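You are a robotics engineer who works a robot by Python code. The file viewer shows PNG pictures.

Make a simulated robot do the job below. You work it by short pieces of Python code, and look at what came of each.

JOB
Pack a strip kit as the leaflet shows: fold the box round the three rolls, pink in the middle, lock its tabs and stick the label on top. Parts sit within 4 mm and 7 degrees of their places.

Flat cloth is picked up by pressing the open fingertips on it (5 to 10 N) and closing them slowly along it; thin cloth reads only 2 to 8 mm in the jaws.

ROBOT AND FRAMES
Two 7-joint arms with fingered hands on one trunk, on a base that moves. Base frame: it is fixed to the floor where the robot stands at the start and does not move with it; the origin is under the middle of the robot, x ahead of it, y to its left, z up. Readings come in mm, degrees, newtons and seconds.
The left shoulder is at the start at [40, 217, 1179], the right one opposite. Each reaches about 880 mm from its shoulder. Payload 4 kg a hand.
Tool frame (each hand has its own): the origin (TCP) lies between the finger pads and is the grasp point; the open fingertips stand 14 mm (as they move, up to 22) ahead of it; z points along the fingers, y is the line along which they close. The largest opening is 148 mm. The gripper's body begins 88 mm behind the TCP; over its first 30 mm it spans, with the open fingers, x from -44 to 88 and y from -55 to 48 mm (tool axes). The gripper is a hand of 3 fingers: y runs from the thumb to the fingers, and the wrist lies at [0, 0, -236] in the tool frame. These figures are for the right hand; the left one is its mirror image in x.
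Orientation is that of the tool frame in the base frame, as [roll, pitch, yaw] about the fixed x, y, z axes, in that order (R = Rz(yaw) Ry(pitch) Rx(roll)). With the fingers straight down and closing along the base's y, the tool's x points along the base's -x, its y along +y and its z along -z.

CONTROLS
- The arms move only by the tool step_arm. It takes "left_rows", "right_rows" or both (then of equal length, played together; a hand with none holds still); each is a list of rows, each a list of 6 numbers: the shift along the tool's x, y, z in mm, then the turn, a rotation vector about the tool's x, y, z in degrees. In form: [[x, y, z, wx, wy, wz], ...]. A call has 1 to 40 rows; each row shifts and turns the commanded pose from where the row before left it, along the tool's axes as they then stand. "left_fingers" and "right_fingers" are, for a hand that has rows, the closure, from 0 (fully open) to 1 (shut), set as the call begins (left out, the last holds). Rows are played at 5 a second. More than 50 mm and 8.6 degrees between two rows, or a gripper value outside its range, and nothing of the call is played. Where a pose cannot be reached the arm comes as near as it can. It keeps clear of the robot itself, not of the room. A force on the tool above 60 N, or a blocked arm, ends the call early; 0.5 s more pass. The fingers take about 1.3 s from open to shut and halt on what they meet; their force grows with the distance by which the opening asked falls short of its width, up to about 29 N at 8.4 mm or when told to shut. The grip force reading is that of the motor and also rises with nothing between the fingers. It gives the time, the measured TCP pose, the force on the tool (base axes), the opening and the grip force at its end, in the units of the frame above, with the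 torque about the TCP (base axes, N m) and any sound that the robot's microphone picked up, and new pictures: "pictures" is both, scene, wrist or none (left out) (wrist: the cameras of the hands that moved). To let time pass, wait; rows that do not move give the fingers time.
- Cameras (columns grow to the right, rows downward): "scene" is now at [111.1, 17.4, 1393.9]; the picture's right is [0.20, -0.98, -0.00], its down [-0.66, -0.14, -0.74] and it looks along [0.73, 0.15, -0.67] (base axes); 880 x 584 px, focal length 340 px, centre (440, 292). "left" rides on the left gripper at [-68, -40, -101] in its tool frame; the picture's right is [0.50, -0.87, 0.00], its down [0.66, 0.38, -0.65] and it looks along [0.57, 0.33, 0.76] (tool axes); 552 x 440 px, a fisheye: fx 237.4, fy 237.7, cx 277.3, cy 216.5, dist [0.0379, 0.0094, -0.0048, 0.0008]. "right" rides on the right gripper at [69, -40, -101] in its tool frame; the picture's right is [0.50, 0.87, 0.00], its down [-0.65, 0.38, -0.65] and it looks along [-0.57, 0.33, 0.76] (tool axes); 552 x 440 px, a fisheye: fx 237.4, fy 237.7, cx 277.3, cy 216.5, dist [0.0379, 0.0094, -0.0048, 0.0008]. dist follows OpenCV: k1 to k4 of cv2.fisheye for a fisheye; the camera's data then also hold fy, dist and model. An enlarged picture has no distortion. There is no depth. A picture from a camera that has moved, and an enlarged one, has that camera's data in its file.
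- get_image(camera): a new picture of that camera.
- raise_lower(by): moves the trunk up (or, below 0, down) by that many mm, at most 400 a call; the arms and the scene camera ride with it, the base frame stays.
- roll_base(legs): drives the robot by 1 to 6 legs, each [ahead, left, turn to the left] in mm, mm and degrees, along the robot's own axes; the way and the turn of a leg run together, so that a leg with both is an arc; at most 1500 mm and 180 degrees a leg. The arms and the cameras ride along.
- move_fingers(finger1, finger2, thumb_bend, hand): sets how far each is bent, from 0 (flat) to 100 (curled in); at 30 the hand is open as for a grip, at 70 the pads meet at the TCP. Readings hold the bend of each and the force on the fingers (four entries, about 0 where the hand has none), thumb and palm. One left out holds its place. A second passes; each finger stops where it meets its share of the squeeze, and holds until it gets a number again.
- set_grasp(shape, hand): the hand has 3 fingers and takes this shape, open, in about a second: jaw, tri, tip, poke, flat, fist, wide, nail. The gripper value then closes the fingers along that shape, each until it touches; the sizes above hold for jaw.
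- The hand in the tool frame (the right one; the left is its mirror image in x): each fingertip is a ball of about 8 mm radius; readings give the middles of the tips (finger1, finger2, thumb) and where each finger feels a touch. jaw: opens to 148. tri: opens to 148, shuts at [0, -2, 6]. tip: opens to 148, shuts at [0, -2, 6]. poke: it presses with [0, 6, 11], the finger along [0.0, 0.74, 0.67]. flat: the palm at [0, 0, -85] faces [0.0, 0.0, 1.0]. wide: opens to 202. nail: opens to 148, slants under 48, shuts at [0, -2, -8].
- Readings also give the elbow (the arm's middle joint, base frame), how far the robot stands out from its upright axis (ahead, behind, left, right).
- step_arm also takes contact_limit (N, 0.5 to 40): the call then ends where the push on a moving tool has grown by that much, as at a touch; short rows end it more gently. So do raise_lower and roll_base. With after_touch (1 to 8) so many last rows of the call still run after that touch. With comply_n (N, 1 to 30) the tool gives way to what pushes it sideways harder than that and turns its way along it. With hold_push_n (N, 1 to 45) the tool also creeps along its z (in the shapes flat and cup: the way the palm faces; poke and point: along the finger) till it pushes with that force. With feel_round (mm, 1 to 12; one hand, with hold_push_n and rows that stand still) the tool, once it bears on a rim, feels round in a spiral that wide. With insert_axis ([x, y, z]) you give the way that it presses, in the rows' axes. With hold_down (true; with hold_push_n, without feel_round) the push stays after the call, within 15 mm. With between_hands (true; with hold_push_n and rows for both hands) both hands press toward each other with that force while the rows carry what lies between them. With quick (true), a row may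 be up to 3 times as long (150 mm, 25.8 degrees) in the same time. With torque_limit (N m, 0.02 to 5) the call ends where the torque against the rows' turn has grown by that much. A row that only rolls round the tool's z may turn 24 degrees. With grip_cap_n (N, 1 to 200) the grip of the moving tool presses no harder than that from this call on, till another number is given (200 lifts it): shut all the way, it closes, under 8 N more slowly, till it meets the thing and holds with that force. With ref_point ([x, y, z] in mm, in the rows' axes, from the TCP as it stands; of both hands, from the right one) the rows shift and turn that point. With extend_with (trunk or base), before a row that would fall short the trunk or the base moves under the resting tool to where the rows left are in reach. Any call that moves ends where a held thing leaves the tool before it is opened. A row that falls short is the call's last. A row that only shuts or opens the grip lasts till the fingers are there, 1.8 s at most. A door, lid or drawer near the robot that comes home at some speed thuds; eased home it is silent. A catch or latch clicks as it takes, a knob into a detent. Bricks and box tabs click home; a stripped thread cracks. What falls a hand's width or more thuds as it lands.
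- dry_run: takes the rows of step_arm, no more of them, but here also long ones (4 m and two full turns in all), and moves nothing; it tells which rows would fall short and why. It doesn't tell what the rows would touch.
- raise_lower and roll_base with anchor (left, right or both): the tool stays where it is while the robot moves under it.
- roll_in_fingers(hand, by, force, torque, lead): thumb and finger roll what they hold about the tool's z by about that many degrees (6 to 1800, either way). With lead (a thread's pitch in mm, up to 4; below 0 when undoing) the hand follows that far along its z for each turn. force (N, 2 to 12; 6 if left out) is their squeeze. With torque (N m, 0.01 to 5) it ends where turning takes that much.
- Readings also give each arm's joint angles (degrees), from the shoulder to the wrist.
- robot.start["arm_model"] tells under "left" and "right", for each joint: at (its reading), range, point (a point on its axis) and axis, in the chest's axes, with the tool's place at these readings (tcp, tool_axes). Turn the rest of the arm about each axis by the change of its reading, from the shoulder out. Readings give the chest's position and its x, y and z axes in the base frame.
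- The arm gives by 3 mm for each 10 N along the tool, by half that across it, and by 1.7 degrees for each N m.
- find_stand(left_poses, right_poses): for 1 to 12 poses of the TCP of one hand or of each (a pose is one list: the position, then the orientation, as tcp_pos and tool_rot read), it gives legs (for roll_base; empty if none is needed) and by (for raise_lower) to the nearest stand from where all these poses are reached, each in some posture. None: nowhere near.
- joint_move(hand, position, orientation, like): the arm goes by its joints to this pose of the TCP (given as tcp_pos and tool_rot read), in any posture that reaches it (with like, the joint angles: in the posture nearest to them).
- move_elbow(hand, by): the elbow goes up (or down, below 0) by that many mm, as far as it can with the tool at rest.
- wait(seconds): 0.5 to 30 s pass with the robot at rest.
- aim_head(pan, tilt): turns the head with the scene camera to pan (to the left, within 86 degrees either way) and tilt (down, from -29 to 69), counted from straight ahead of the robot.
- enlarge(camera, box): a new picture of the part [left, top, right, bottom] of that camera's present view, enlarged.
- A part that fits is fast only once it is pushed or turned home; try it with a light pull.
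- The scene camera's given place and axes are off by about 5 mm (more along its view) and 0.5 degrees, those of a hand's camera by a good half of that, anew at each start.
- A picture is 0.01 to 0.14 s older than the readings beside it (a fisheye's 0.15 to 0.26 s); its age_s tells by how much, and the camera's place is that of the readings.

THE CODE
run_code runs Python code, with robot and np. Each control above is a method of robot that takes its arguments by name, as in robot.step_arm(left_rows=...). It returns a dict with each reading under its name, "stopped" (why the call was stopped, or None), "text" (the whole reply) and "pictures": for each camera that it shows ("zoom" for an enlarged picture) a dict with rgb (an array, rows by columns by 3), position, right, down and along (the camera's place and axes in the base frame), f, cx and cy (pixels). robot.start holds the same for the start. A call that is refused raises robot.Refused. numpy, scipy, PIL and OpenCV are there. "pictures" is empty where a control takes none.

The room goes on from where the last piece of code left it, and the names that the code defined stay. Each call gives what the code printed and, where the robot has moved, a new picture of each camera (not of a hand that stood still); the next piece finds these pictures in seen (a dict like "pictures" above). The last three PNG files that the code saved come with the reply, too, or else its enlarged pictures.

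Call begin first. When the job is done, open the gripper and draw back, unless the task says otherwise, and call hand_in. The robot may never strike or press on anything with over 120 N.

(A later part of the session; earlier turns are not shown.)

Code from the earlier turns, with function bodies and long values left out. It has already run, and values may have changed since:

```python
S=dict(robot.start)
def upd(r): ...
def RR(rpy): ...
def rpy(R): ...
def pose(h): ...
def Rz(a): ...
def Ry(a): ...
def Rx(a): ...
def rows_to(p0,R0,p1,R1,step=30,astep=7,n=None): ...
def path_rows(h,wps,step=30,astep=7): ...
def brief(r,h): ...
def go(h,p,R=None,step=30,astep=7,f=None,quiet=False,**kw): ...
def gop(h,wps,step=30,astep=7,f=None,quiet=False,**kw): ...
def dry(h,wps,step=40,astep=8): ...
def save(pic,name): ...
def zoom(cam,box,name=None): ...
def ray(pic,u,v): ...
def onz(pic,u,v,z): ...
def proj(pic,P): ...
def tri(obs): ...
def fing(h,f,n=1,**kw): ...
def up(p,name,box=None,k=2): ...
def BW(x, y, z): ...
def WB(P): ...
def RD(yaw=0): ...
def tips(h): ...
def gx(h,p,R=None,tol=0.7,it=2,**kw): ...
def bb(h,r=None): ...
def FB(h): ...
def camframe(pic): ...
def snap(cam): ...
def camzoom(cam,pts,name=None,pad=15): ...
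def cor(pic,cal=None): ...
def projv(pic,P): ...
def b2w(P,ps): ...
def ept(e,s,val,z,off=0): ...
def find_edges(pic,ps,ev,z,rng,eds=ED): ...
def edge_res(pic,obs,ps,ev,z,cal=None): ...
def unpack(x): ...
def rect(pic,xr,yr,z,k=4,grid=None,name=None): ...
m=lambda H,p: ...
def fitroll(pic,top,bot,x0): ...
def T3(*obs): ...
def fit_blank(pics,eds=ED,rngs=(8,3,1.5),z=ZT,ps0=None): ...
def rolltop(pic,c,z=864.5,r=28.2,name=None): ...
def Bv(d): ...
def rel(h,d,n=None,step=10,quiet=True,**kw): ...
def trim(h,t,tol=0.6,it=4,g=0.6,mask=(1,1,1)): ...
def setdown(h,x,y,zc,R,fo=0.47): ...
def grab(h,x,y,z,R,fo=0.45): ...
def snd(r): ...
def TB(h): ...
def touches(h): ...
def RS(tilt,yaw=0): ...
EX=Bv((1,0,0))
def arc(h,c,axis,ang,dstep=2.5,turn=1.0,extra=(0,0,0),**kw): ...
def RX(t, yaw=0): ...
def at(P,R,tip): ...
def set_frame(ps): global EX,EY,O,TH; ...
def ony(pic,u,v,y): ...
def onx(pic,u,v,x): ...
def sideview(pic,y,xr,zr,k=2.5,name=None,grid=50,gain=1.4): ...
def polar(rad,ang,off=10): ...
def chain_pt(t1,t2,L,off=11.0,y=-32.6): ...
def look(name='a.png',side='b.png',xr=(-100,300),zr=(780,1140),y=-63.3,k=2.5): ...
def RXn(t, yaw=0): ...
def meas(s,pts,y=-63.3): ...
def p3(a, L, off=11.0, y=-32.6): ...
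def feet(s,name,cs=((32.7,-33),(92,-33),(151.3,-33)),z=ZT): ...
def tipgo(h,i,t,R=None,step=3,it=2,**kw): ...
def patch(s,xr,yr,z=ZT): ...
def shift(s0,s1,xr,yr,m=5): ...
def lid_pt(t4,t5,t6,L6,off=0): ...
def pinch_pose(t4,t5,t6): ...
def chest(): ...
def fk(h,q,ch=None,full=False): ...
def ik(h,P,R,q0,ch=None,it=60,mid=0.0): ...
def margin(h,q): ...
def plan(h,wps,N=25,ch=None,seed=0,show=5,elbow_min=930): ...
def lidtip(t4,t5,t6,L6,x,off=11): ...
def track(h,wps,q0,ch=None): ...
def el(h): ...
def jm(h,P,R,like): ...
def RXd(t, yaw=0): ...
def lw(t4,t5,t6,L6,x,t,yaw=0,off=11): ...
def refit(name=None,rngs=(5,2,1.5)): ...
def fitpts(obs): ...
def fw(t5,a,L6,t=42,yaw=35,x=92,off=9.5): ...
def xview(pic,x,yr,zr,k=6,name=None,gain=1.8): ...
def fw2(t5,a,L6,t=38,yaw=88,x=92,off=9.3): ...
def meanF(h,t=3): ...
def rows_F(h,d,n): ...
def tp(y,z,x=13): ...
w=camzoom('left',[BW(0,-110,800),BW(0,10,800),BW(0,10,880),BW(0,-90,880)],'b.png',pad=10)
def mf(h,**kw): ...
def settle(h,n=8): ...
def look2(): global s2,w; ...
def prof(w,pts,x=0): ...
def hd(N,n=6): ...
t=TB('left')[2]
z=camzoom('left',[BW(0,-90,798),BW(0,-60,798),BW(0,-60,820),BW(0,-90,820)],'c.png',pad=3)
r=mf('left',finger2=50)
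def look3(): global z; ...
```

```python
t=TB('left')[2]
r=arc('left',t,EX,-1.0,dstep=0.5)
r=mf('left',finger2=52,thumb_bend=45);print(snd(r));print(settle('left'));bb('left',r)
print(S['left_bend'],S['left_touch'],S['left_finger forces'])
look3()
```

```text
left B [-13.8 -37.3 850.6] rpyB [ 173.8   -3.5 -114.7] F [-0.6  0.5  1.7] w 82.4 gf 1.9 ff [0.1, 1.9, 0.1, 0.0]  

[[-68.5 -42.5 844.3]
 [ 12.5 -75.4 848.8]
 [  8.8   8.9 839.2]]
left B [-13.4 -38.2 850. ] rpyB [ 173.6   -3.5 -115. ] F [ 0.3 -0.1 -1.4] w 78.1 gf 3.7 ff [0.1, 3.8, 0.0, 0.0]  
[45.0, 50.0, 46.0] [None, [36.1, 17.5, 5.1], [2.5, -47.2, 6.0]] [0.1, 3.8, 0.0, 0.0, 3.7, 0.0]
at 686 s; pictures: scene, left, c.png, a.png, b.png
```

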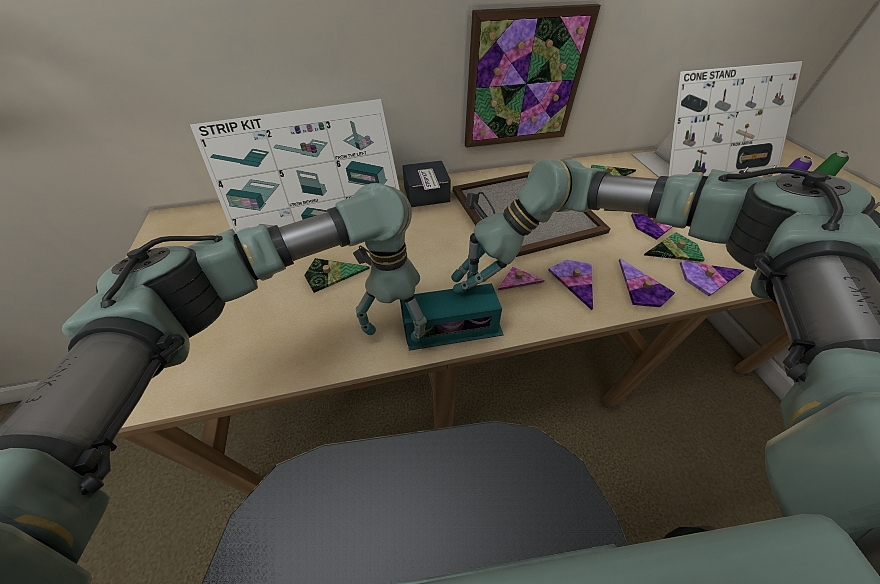

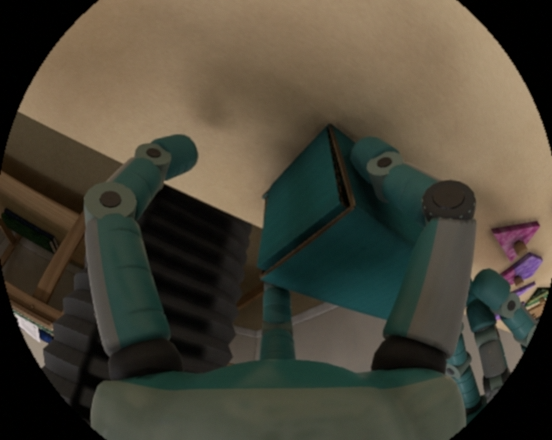

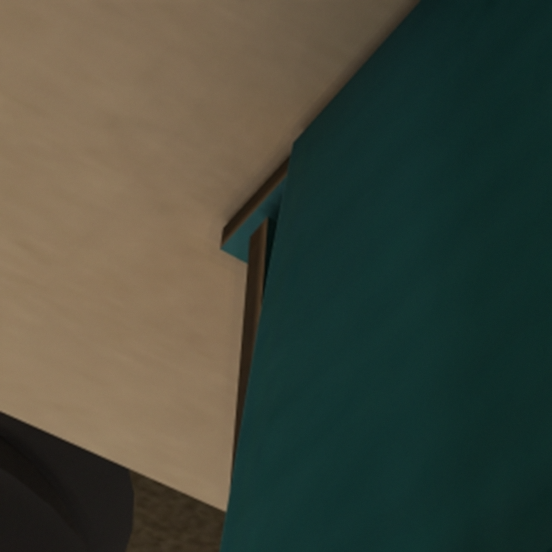

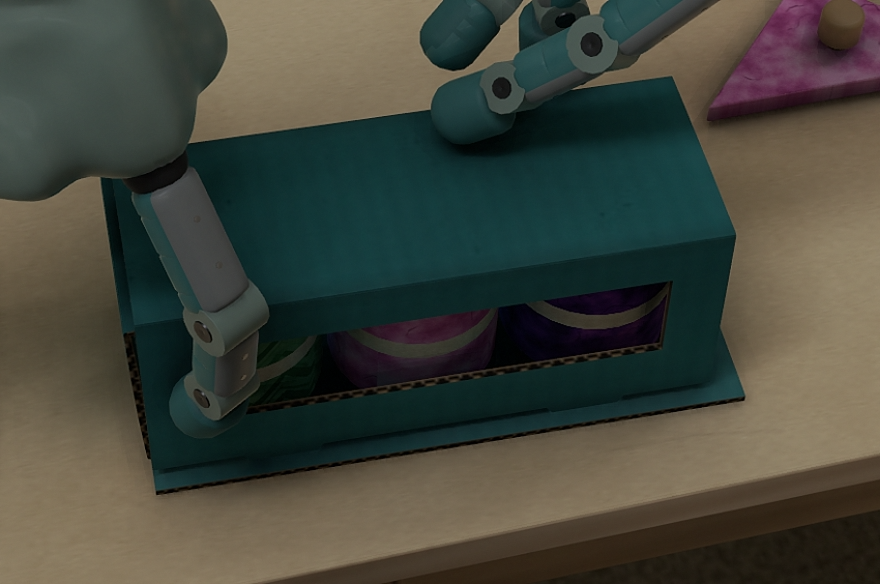

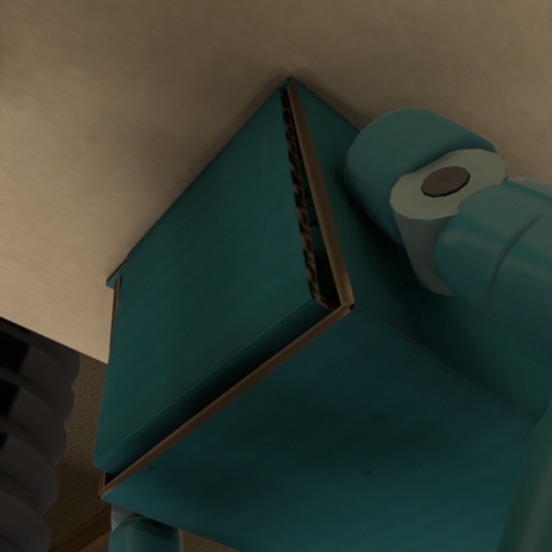

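```python
z2=camzoom('scene',[BW(110,-80,798),BW(200,-80,798),BW(200,-60,815),BW(110,-60,815)],'d.png',pad=2)
t=TB('left')[2]
r=arc('left',t,EX,2.5,dstep=0.4)
print(r['text'][:300])
print(TB('left'),S['left_finger forces'])
z3=camzoom('scene',[BW(110,-80,798),BW(200,-80,798),BW(200,-60,815),BW(110,-60,815)],'e.png',pad=2)
w=camzoom('left',[BW(0,-100,800),BW(0,15,800),BW(0,15,880),BW(0,-80,880)],'b.png',pad=5)
```

```text
left B [-12.9 -38.8 848.5] rpyB [ 175.4   -2.4 -115.1] F [ 0.2 -0.6  1.1] w 78.1 gf 4.4 ff [0.0, 4.6, 0.2, 0.0]  
time: 687.9
left_tcp_pos: [570.8, -32.5, 848.5]
left_tool_rot: [175.4, -2.4, -92.7]
left_wrist_force: [-0.5, -0.4, 1.1]
left_torque: [-0.12, 0.15, 0.0]
left_grip_width: 78.1
left_finger_force: 4.4
left_shape: fingers
left_bend: [45.0, 50.0, 46.0]
left_finger forces: [0.0, 4.6, 0.2, 0.0, 3.5, 0.0]
le
[[-68.  -42.9 842.8]
 [ 12.9 -76.  845.8]
 [  9.2   7.6 838.4]] [0.0, 4.6, 0.2, 0.0, 3.5, 0.0]
at 688 s; pictures: scene, d.png, e.png, b.png
```

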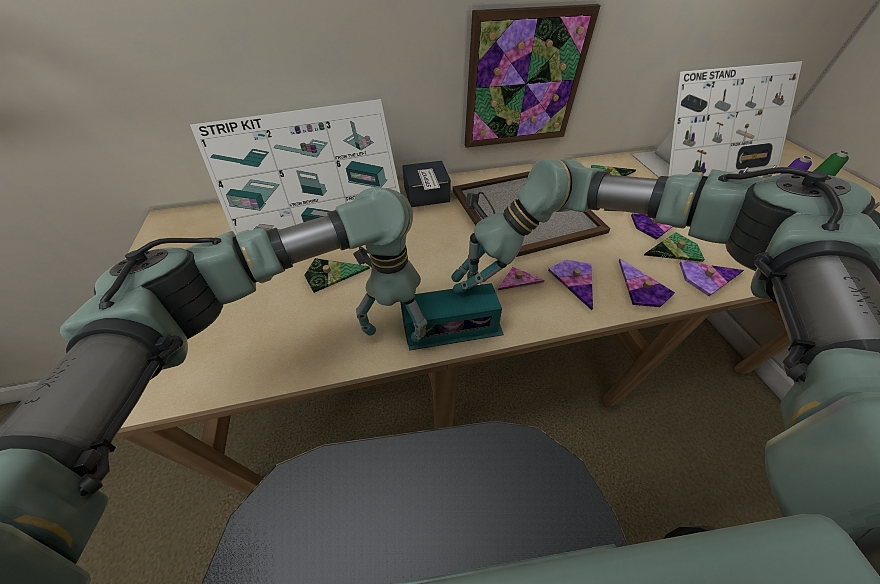

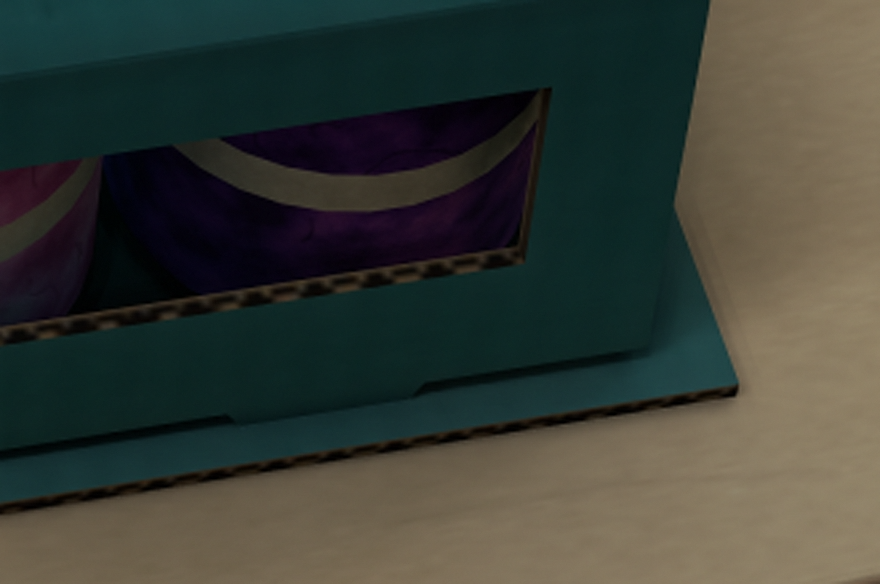

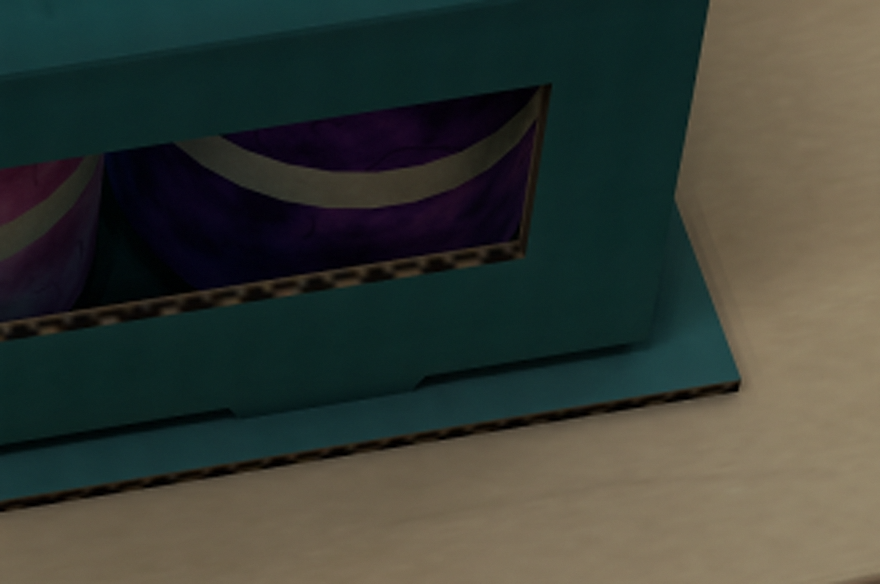

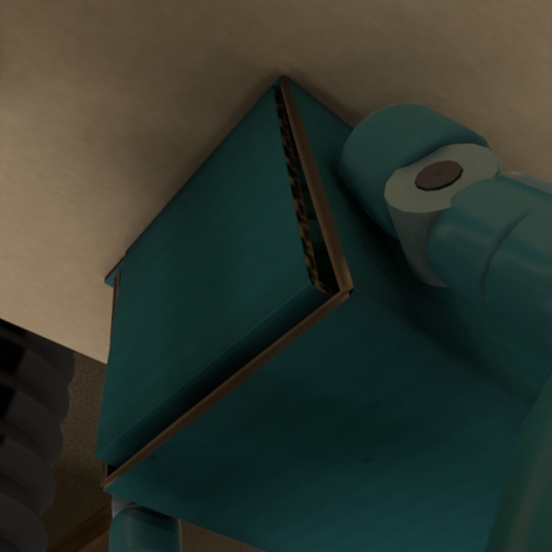

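```python
def zB(p,u,v,z): return WB(onz(cor(p),u,v,z))
for k,(u,v) in {'tabL':(239,418),'tabR':(416,391),'cornerFR':(740,381),'frontedge':(0,498),'frontedge2':(330,446),'rightedge':(678,205)}.items(): print(k,zB(z3,u,v,802.4))
z4=camzoom('scene',[BW(-10,-80,798),BW(80,-80,798),BW(80,-60,815),BW(-10,-60,815)],'d.png',pad=2)
z=camzoom('left',[BW(-3,-80,798),BW(-3,-55,798),BW(-3,-55,820),BW(-3,-80,820)],'c.png',pad=3)
z5=camzoom('left',[BW(-3,-75,862),BW(-3,-50,862),BW(-3,-50,882),BW(-3,-75,882)],'e.png',pad=3)
```

```text
tabL [128.4 -71.9 802.4]
tabR [151.6 -72.4 802.4]
cornerFR [192.8 -79.3 802.4]
frontedge [ 95.7 -77.4 802.4]
frontedge2 [138.6 -78.2 802.4]
rightedge [193.5 -51.5 802.4]
at 688 s; pictures: d.png, c.png, e.png
```

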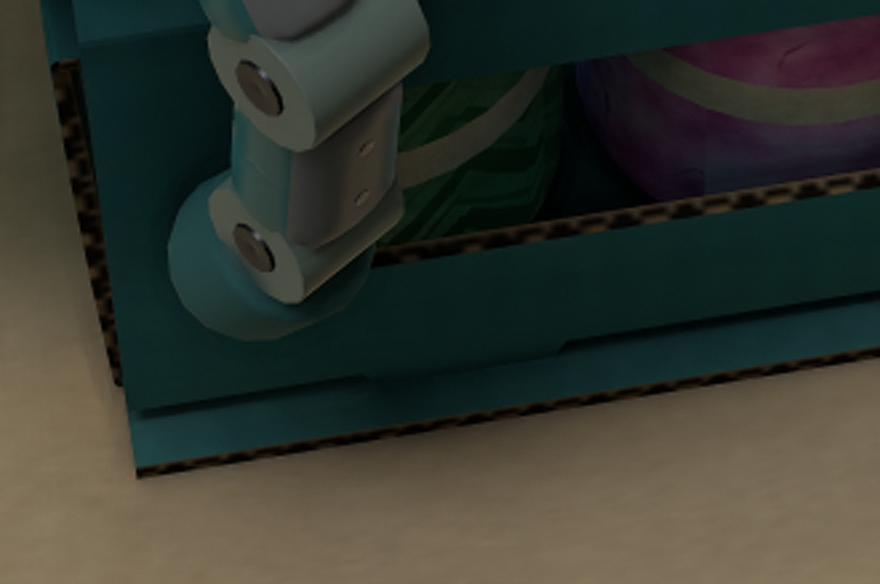

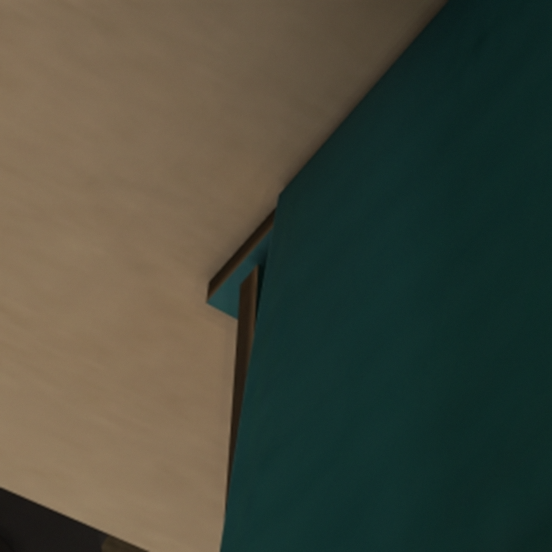

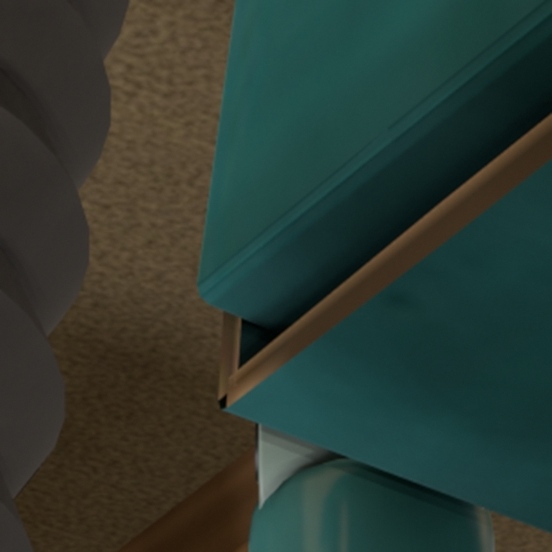

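```python
t=TB('left')[2]
r=arc('left',t,EX,-3.2,dstep=0.4)
print(TB('left'),S['left_bend'],S['left_finger forces'])
def tabs():
    global z3,z4,z
    z3=camzoom('scene',[BW(110,-80,798),BW(200,-80,798),BW(200,-60,815),BW(110,-60,815)],'e.png',pad=2)
    z4=camzoom('scene',[BW(-10,-80,798),BW(80,-80,798),BW(80,-60,815),BW(-10,-60,815)],'d.png',pad=2)
    z=camzoom('left',[BW(-3,-80,798),BW(-3,-55,798),BW(-3,-55,880),BW(-3,-75,880)],'c.png',pad=3)
tabs()
```

```text
left B [-14.5 -38.7 850.1] rpyB [ 173.    -3.7 -114.9] F [ 1.1  1.3 -1.8] w 77.6 gf 3.8 ff [0.1, 3.4, 0.0, 0.0]  
[[-69.6 -43.1 844.5]
 [ 10.8 -73.9 849.1]
 [  7.2   7.9 837.6]] [45.0, 51.0, 46.0] [0.1, 3.4, 0.0, 0.0, 3.5, 0.0]
at 690 s; pictures: scene, e.png, d.png, c.png
```

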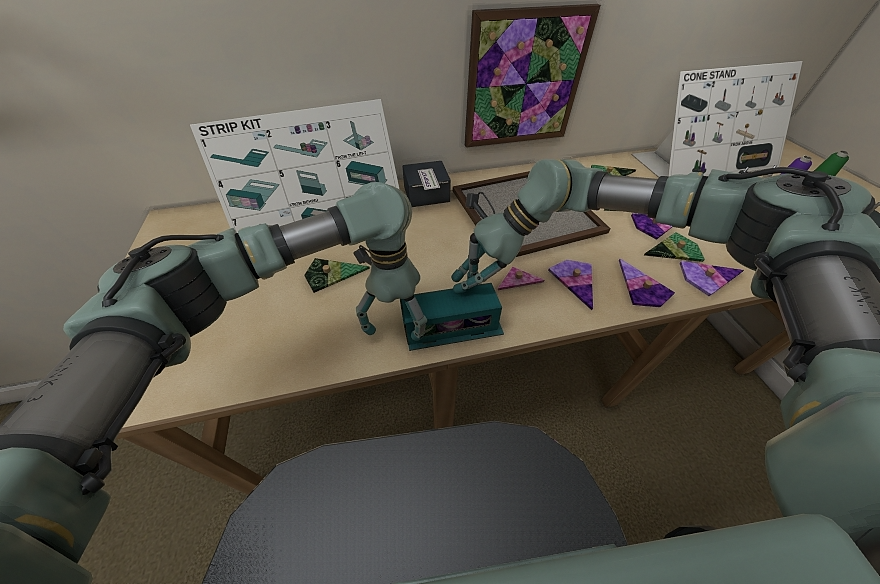

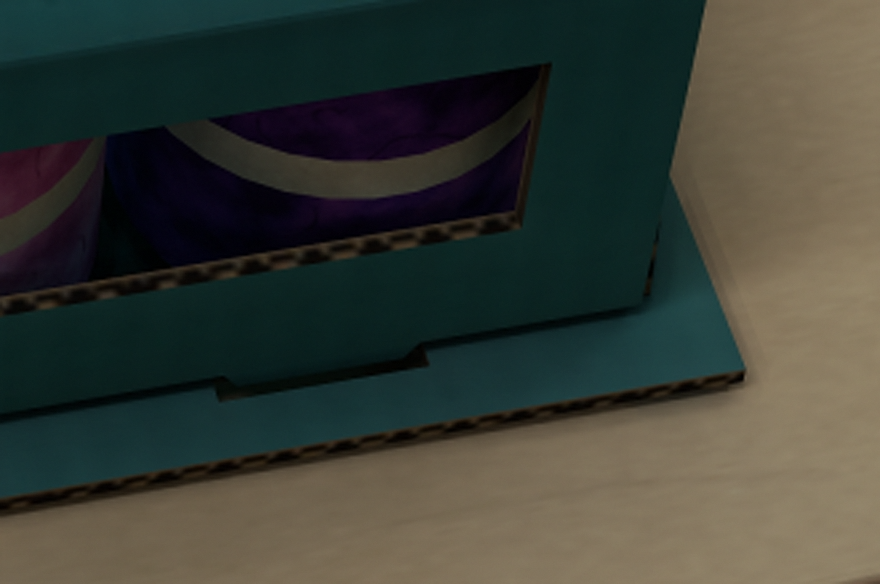

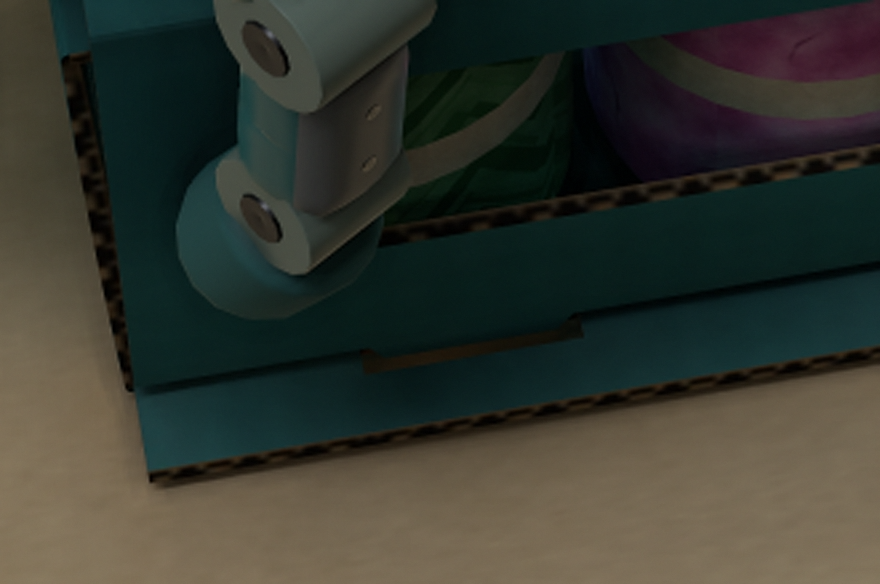

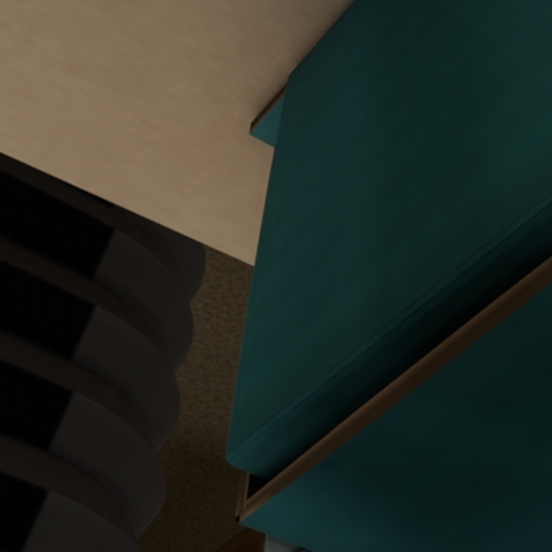

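```python
t=TB('left')[2]
r=arc('left',t,EX,3.2,dstep=0.4)
print(TB('left'),S['left_bend'],S['left_finger forces'])
tabs()
```

```text
left B [-14.2 -37.4 846.8] rpyB [ 175.8   -2.3 -115.1] F [-0.5 -0.4 -0.5] w 77.5 gf 3.6 ff [0.1, 3.7, 0.1, 0.1]  heard: click, click
[[-69.4 -41.4 841. ]
 [ 11.  -72.5 843.8]
 [  7.4   9.8 836.8]] [45.0, 51.0, 46.0] [0.1, 3.7, 0.1, 0.1, 2.9, 0.0]
at 692 s; pictures: scene, e.png, d.png, c.png
```

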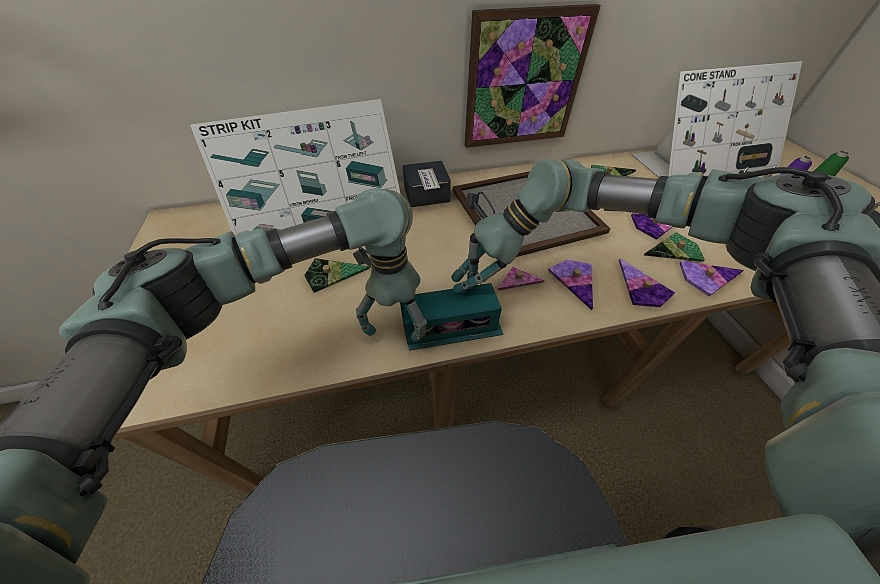

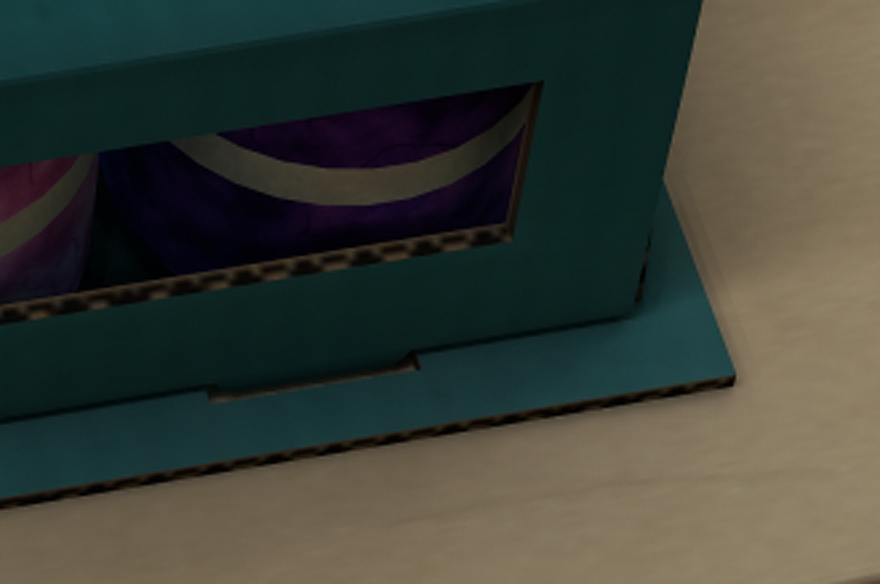

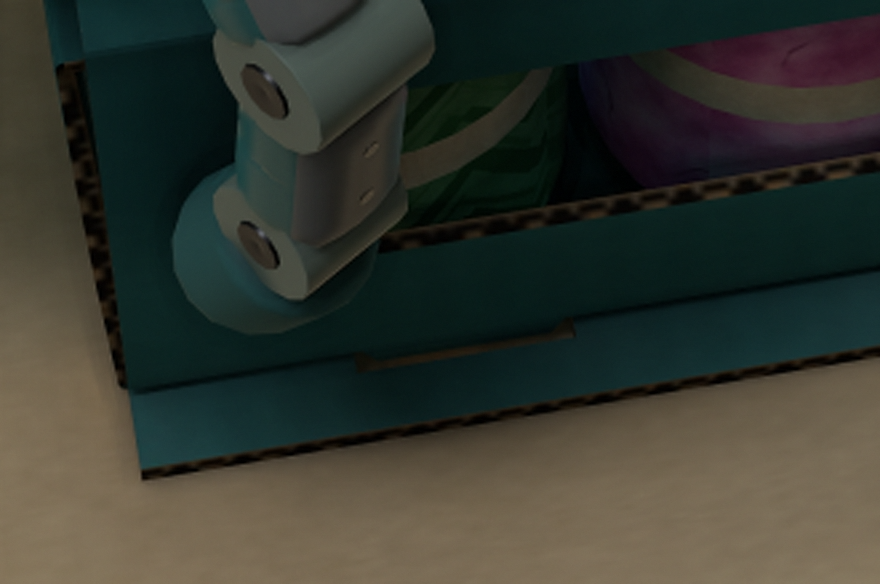

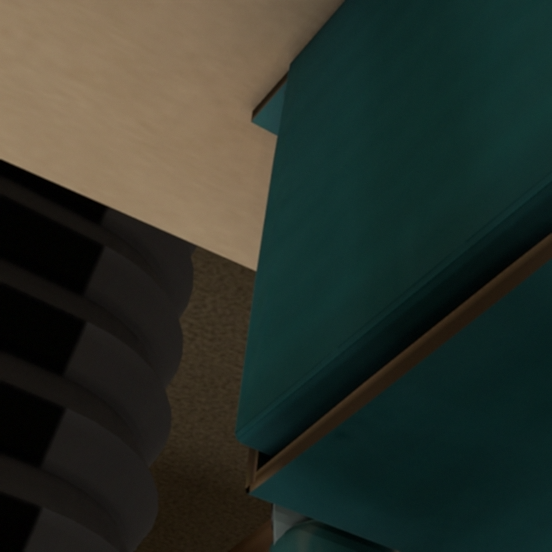

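```python
r=rel('right',(0,0,6),n=2)
r=rel('right',(5,-46,0),step=12);bb('right',r);print(TB('right'))
r=rel('right',(0,0,-12),n=8,contact_limit=3);bb('right',r)
r=hd(6,8);bb('left')
tabs()
```

```text
right B [116.3 -41.4 913.2] rpyB [-139.8    0.    -0.5] F [ 0.1 -0.9 -0.6] w 141.8 gf 0.0 ff [0.1, 0.0, 0.1, 0.1]  
[[117.5 -28.  894.6]
 [113.3 -55.7 897. ]
 [148.9 -41.4 899.5]]
right B [116.5 -41.6 904.5] rpyB [-139.7    0.    -0.4] F [-0.  -1.2  3. ] w 0.0 gf 0.1 ff [2.6, 0.1, 0.0, 0.1] STOP stopped in row 8 (right hand): the force on the tool changed by as much as was asked; the commanded pose now lies on the row's line, as far along as the tool got 
right B [114.4 -42.3 903.5] rpyB [-139.7   -0.1   -0.4] F [ 0.8 -0.1  6.4] w 142.3 gf 0.0 ff [6.7, 0.0, 0.1, 0.0]  
left B [-14.2 -37.3 846.8] rpyB [ 175.9   -2.5 -115.1] F [ 0.1 -0.9 -0.4] w 77.6 gf 3.0 ff [0.0, 3.4, 0.0, 0.1]
at 698 s; pictures: scene, right, e.png, d.png, c.png
```

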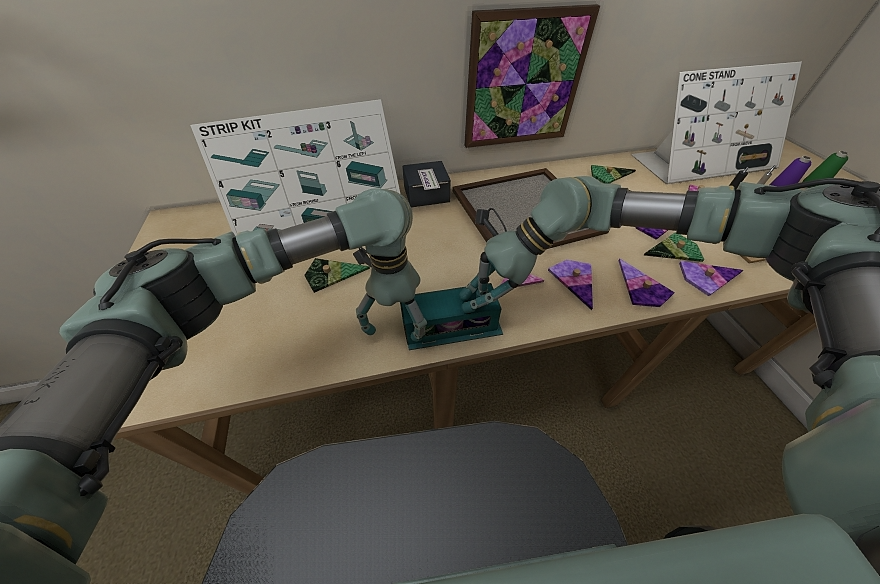

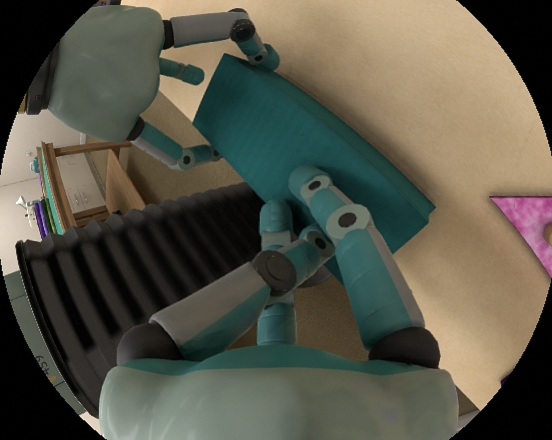

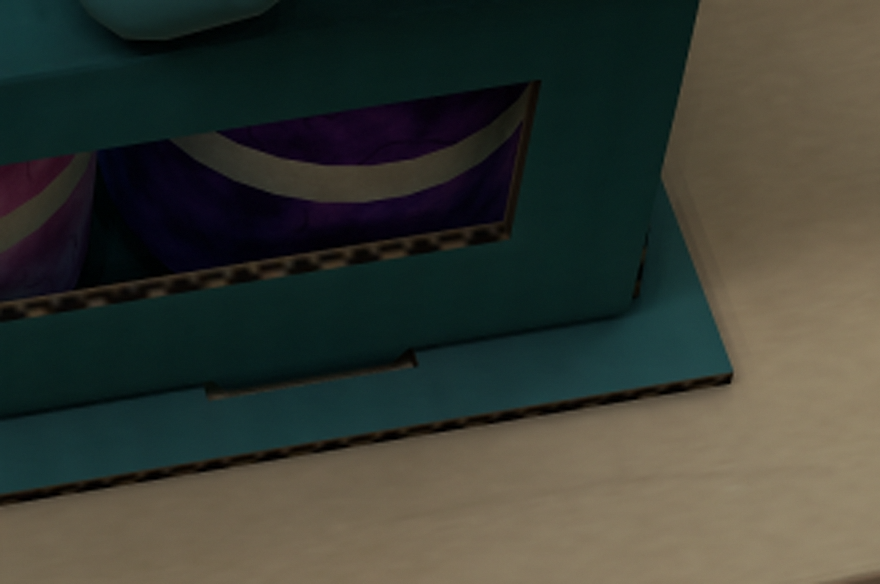

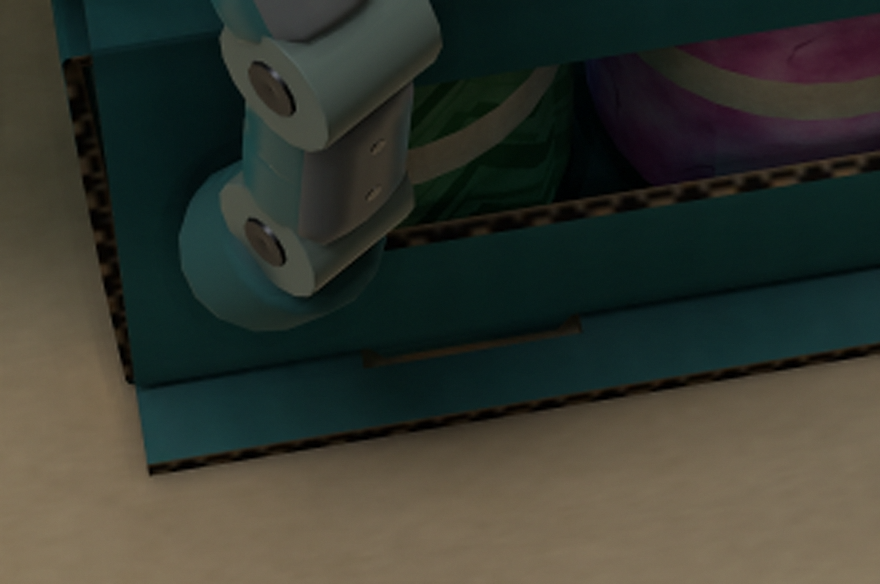

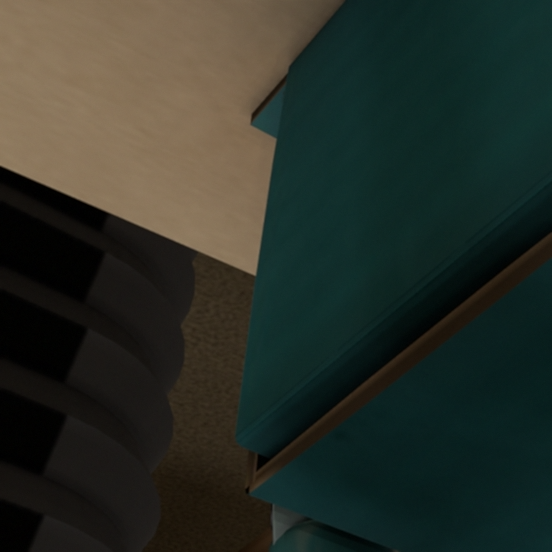

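```python
r=mf('left',finger2=38,thumb_bend=36);print(snd(r));print(settle('left'));bb('left',r)
tabs()
```

```text
[[-69.5 -41.5 841.1]
 [ 22.8 -90.8 846.6]
 [ 16.6  28.2 835.3]]
left B [-14.4 -37.4 847.1] rpyB [ 176.    -2.5 -115.1] F [-0.1  0.5  0.1] w 96.1 gf 0.0 ff [0.1, 0.0, 0.0, 0.1]
at 703 s; pictures: scene, right, left, e.png, d.png, c.png
```

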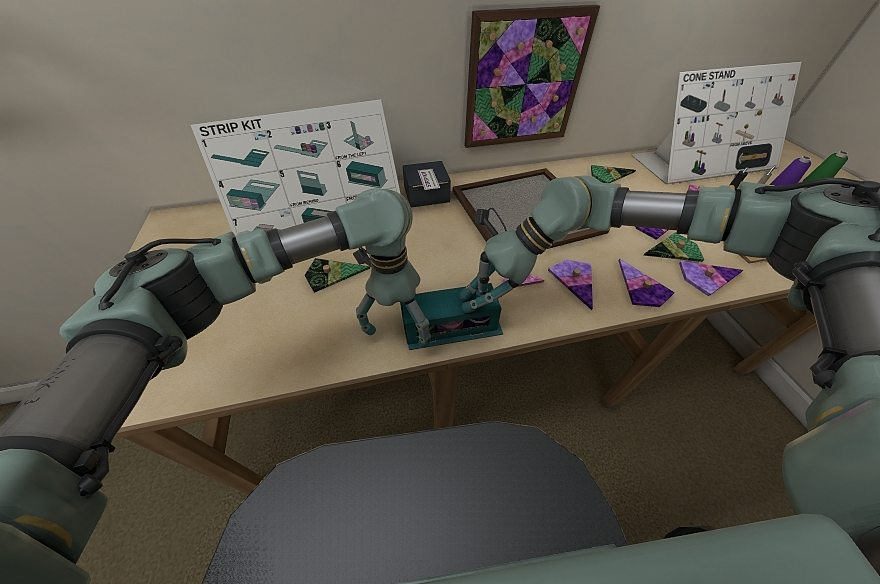

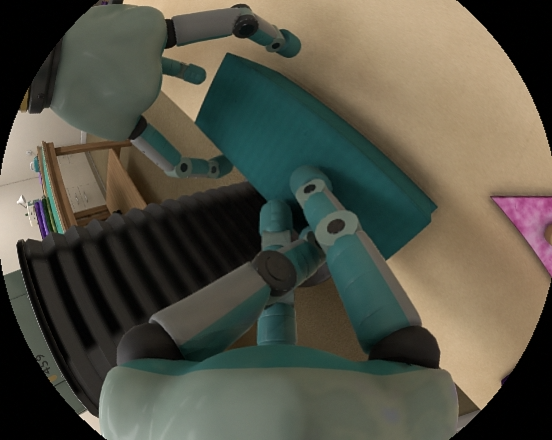

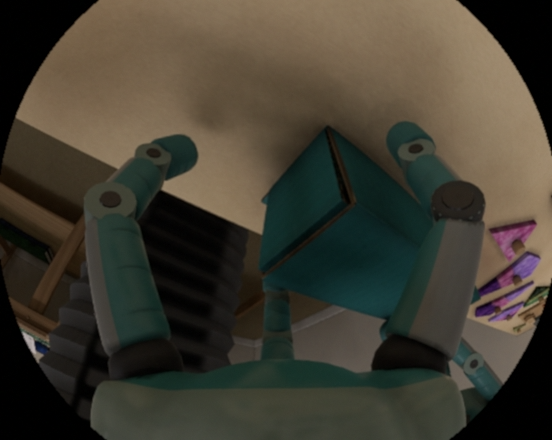

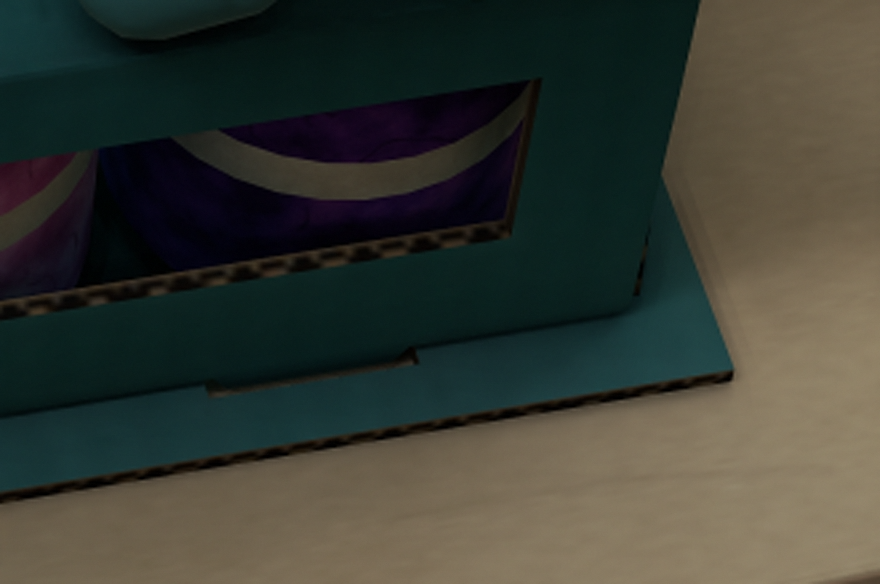

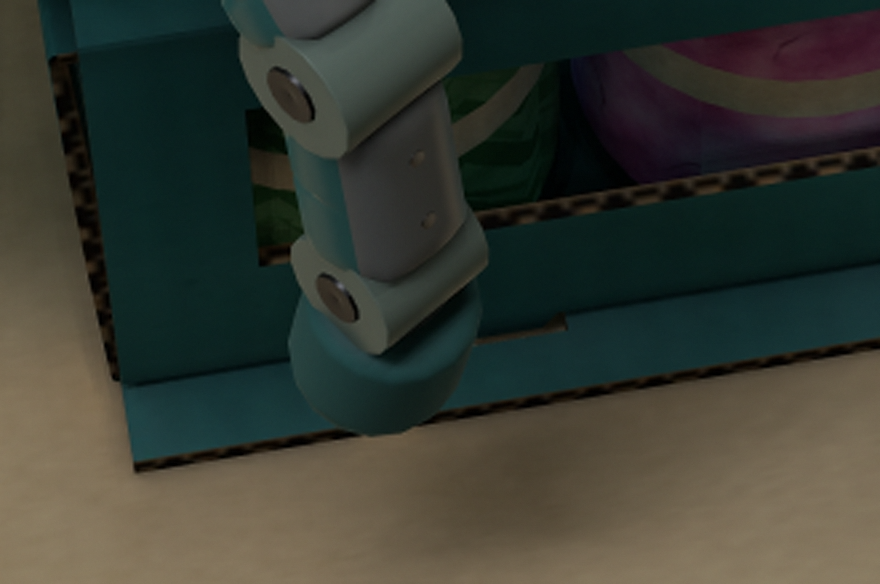

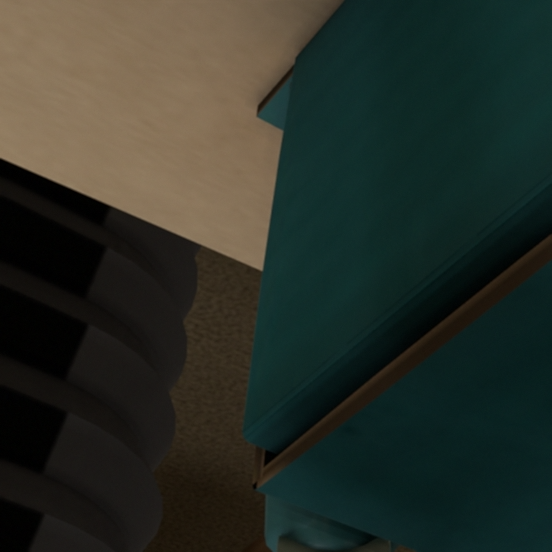

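```python
r=rel('right',(0,0,10),n=5);bb('right',r)
r=rel('right',(15,0,50),step=15);bb('right',r)
r=rel('left',(0,0,75),step=12);bb('left',r);el('left');el('right')
look2()
z3=camzoom('scene',[BW(110,-80,798),BW(200,-80,798),BW(200,-60,815),BW(110,-60,815)],'e.png',pad=2)
```

```text
right B [116.3 -42.5 913.2] rpyB [-139.7    0.2   -0.6] F [ 0.8 -0.2  0.5] w 0.0 gf 0.1 ff [0.0, 0.1, 0.1, 0.0]  
right B [130.6 -42.1 964.5] rpyB [-139.7    0.1   -0.6] F [-0.9  0.3  0.5] w 0.0 gf 0.0 ff [0.1, 0.0, 0.0, 0.0]  
left B [-14.9 -36.9 923.6] rpyB [ 176.    -2.5 -115.1] F [-1.  -0.3  0.1] w 96.1 gf 0.1 ff [0.1, 0.1, 0.1, 0.0]  
left elbow [-279.1 -119.  1148.7] [83.3, 13.2, -84.7, 86.3, 125.8, -115.1, -90.9]
right elbow [ 456.6 -260.8 1193.3] [92.1, 48.8, -100.9, 98.1, -73.9, 63.2, -74.2]
at 708 s; pictures: scene, right, left, a.png, b.png, e.png
```

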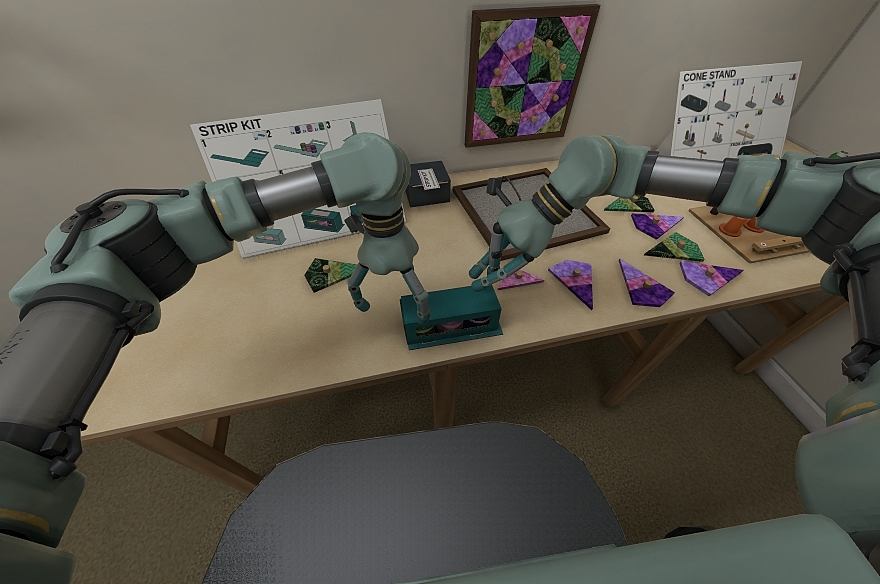

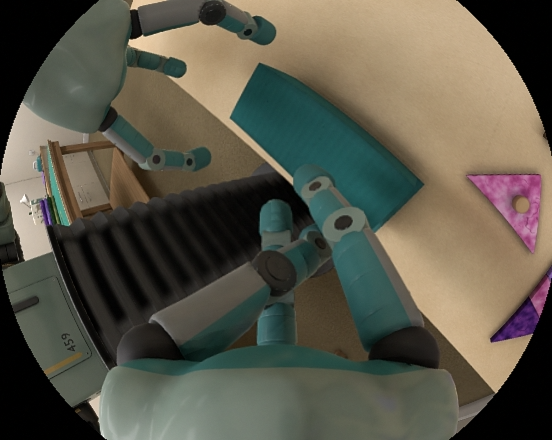

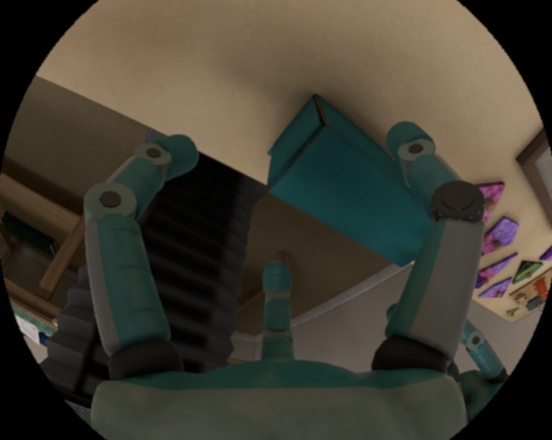

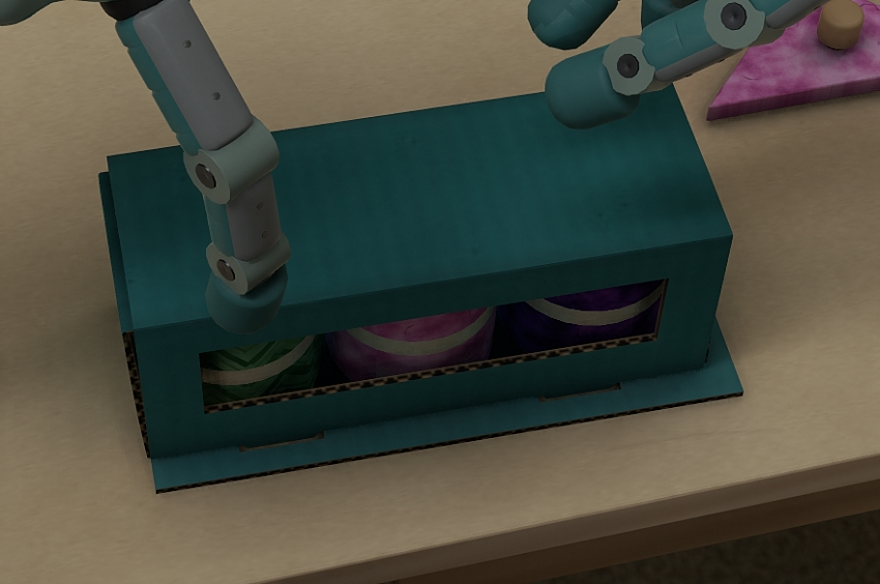

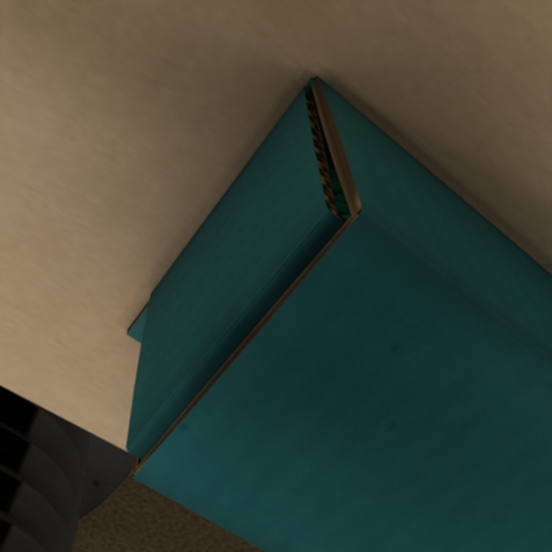

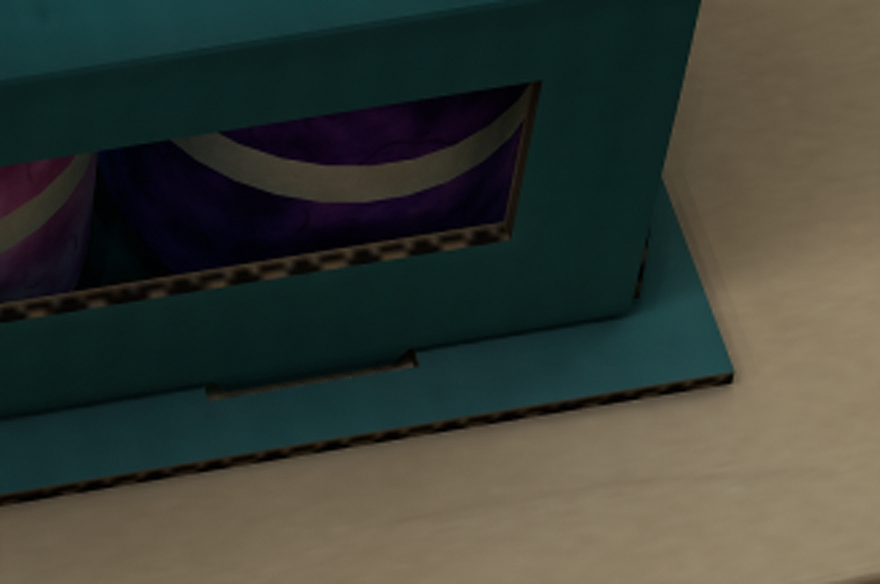

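```python
dry('left',[(BW(-150,-130,980),RD(45))])
dry('right',[(BW(270,-60,950),RXd(50))])
```

```text
every row is in reach
left fingertips at the last pose, as now bent (base frame): [[427.0, 114.0, 974.0], [381.0, 19.0, 975.0], [501.0, 31.0, 974.0]]
every row is in reach
right fingertips at the last pose, as now bent (base frame): [[670.0, -299.0, 932.0], [644.0, -306.0, 935.0], [671.0, -334.0, 938.0]]
at 708 s; pictures: scene
```

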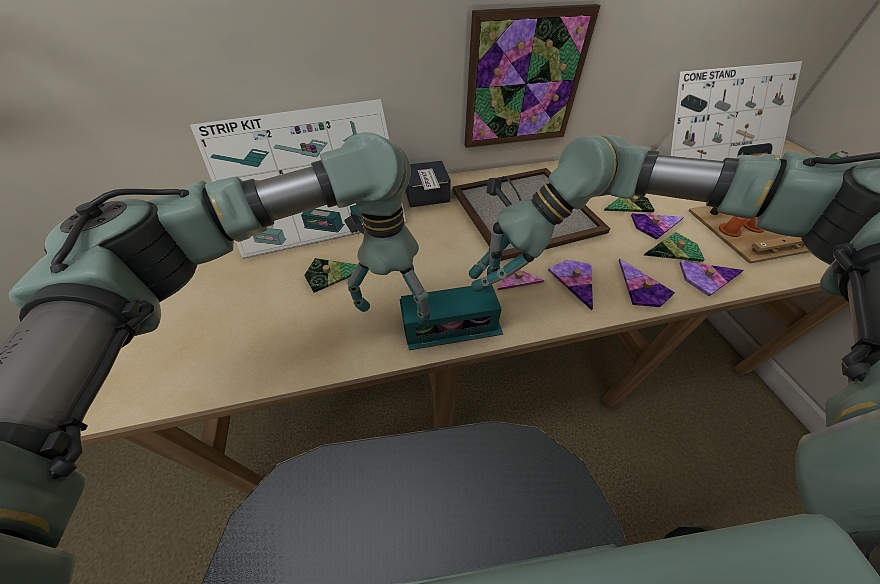

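```python
r=go('left',BW(-230,-130,950),RD(45),quiet=True);bb('left',r);el('left')
r=go('right',BW(260,-75,940),RXd(50),quiet=True);bb('right',r);el('right')
lf=zoom('scene',[225,190,405,260],'a.png')
lb=zoom('scene',[390,150,470,215],'b.png')
rr=camzoom('right',[BW(184,-80,800),BW(196,5,800),BW(184,5,878),BW(184,-70,878)],'c.png',pad=8)
```

```text
left B [-232.4 -131.6  951.7] rpyB [ 180.     0.  -135.2] F [-0.7  0.4 -0.3] w 96.1 gf 0.1 ff [0.1, 0.1, 0.1, 0.0]  
left elbow [-495.1 -215.4 1157.2] [83.7, 50.9, -79.6, 127.3, 130.5, -119.4, -105.3]
right B [262.5 -72.9 939.8] rpyB [-140.3   -0.3   -0.1] F [-0.4 -0.1 -0.4] w 0.0 gf 0.1 ff [0.0, 0.1, 0.1, 0.0]  
right elbow [ 510.4 -337.1 1179.8] [90.4, 63.1, -101.7, 93.7, -72.5, 75.0, -96.9]
at 712 s; pictures: scene, right, left, a.png, b.png, c.png
```

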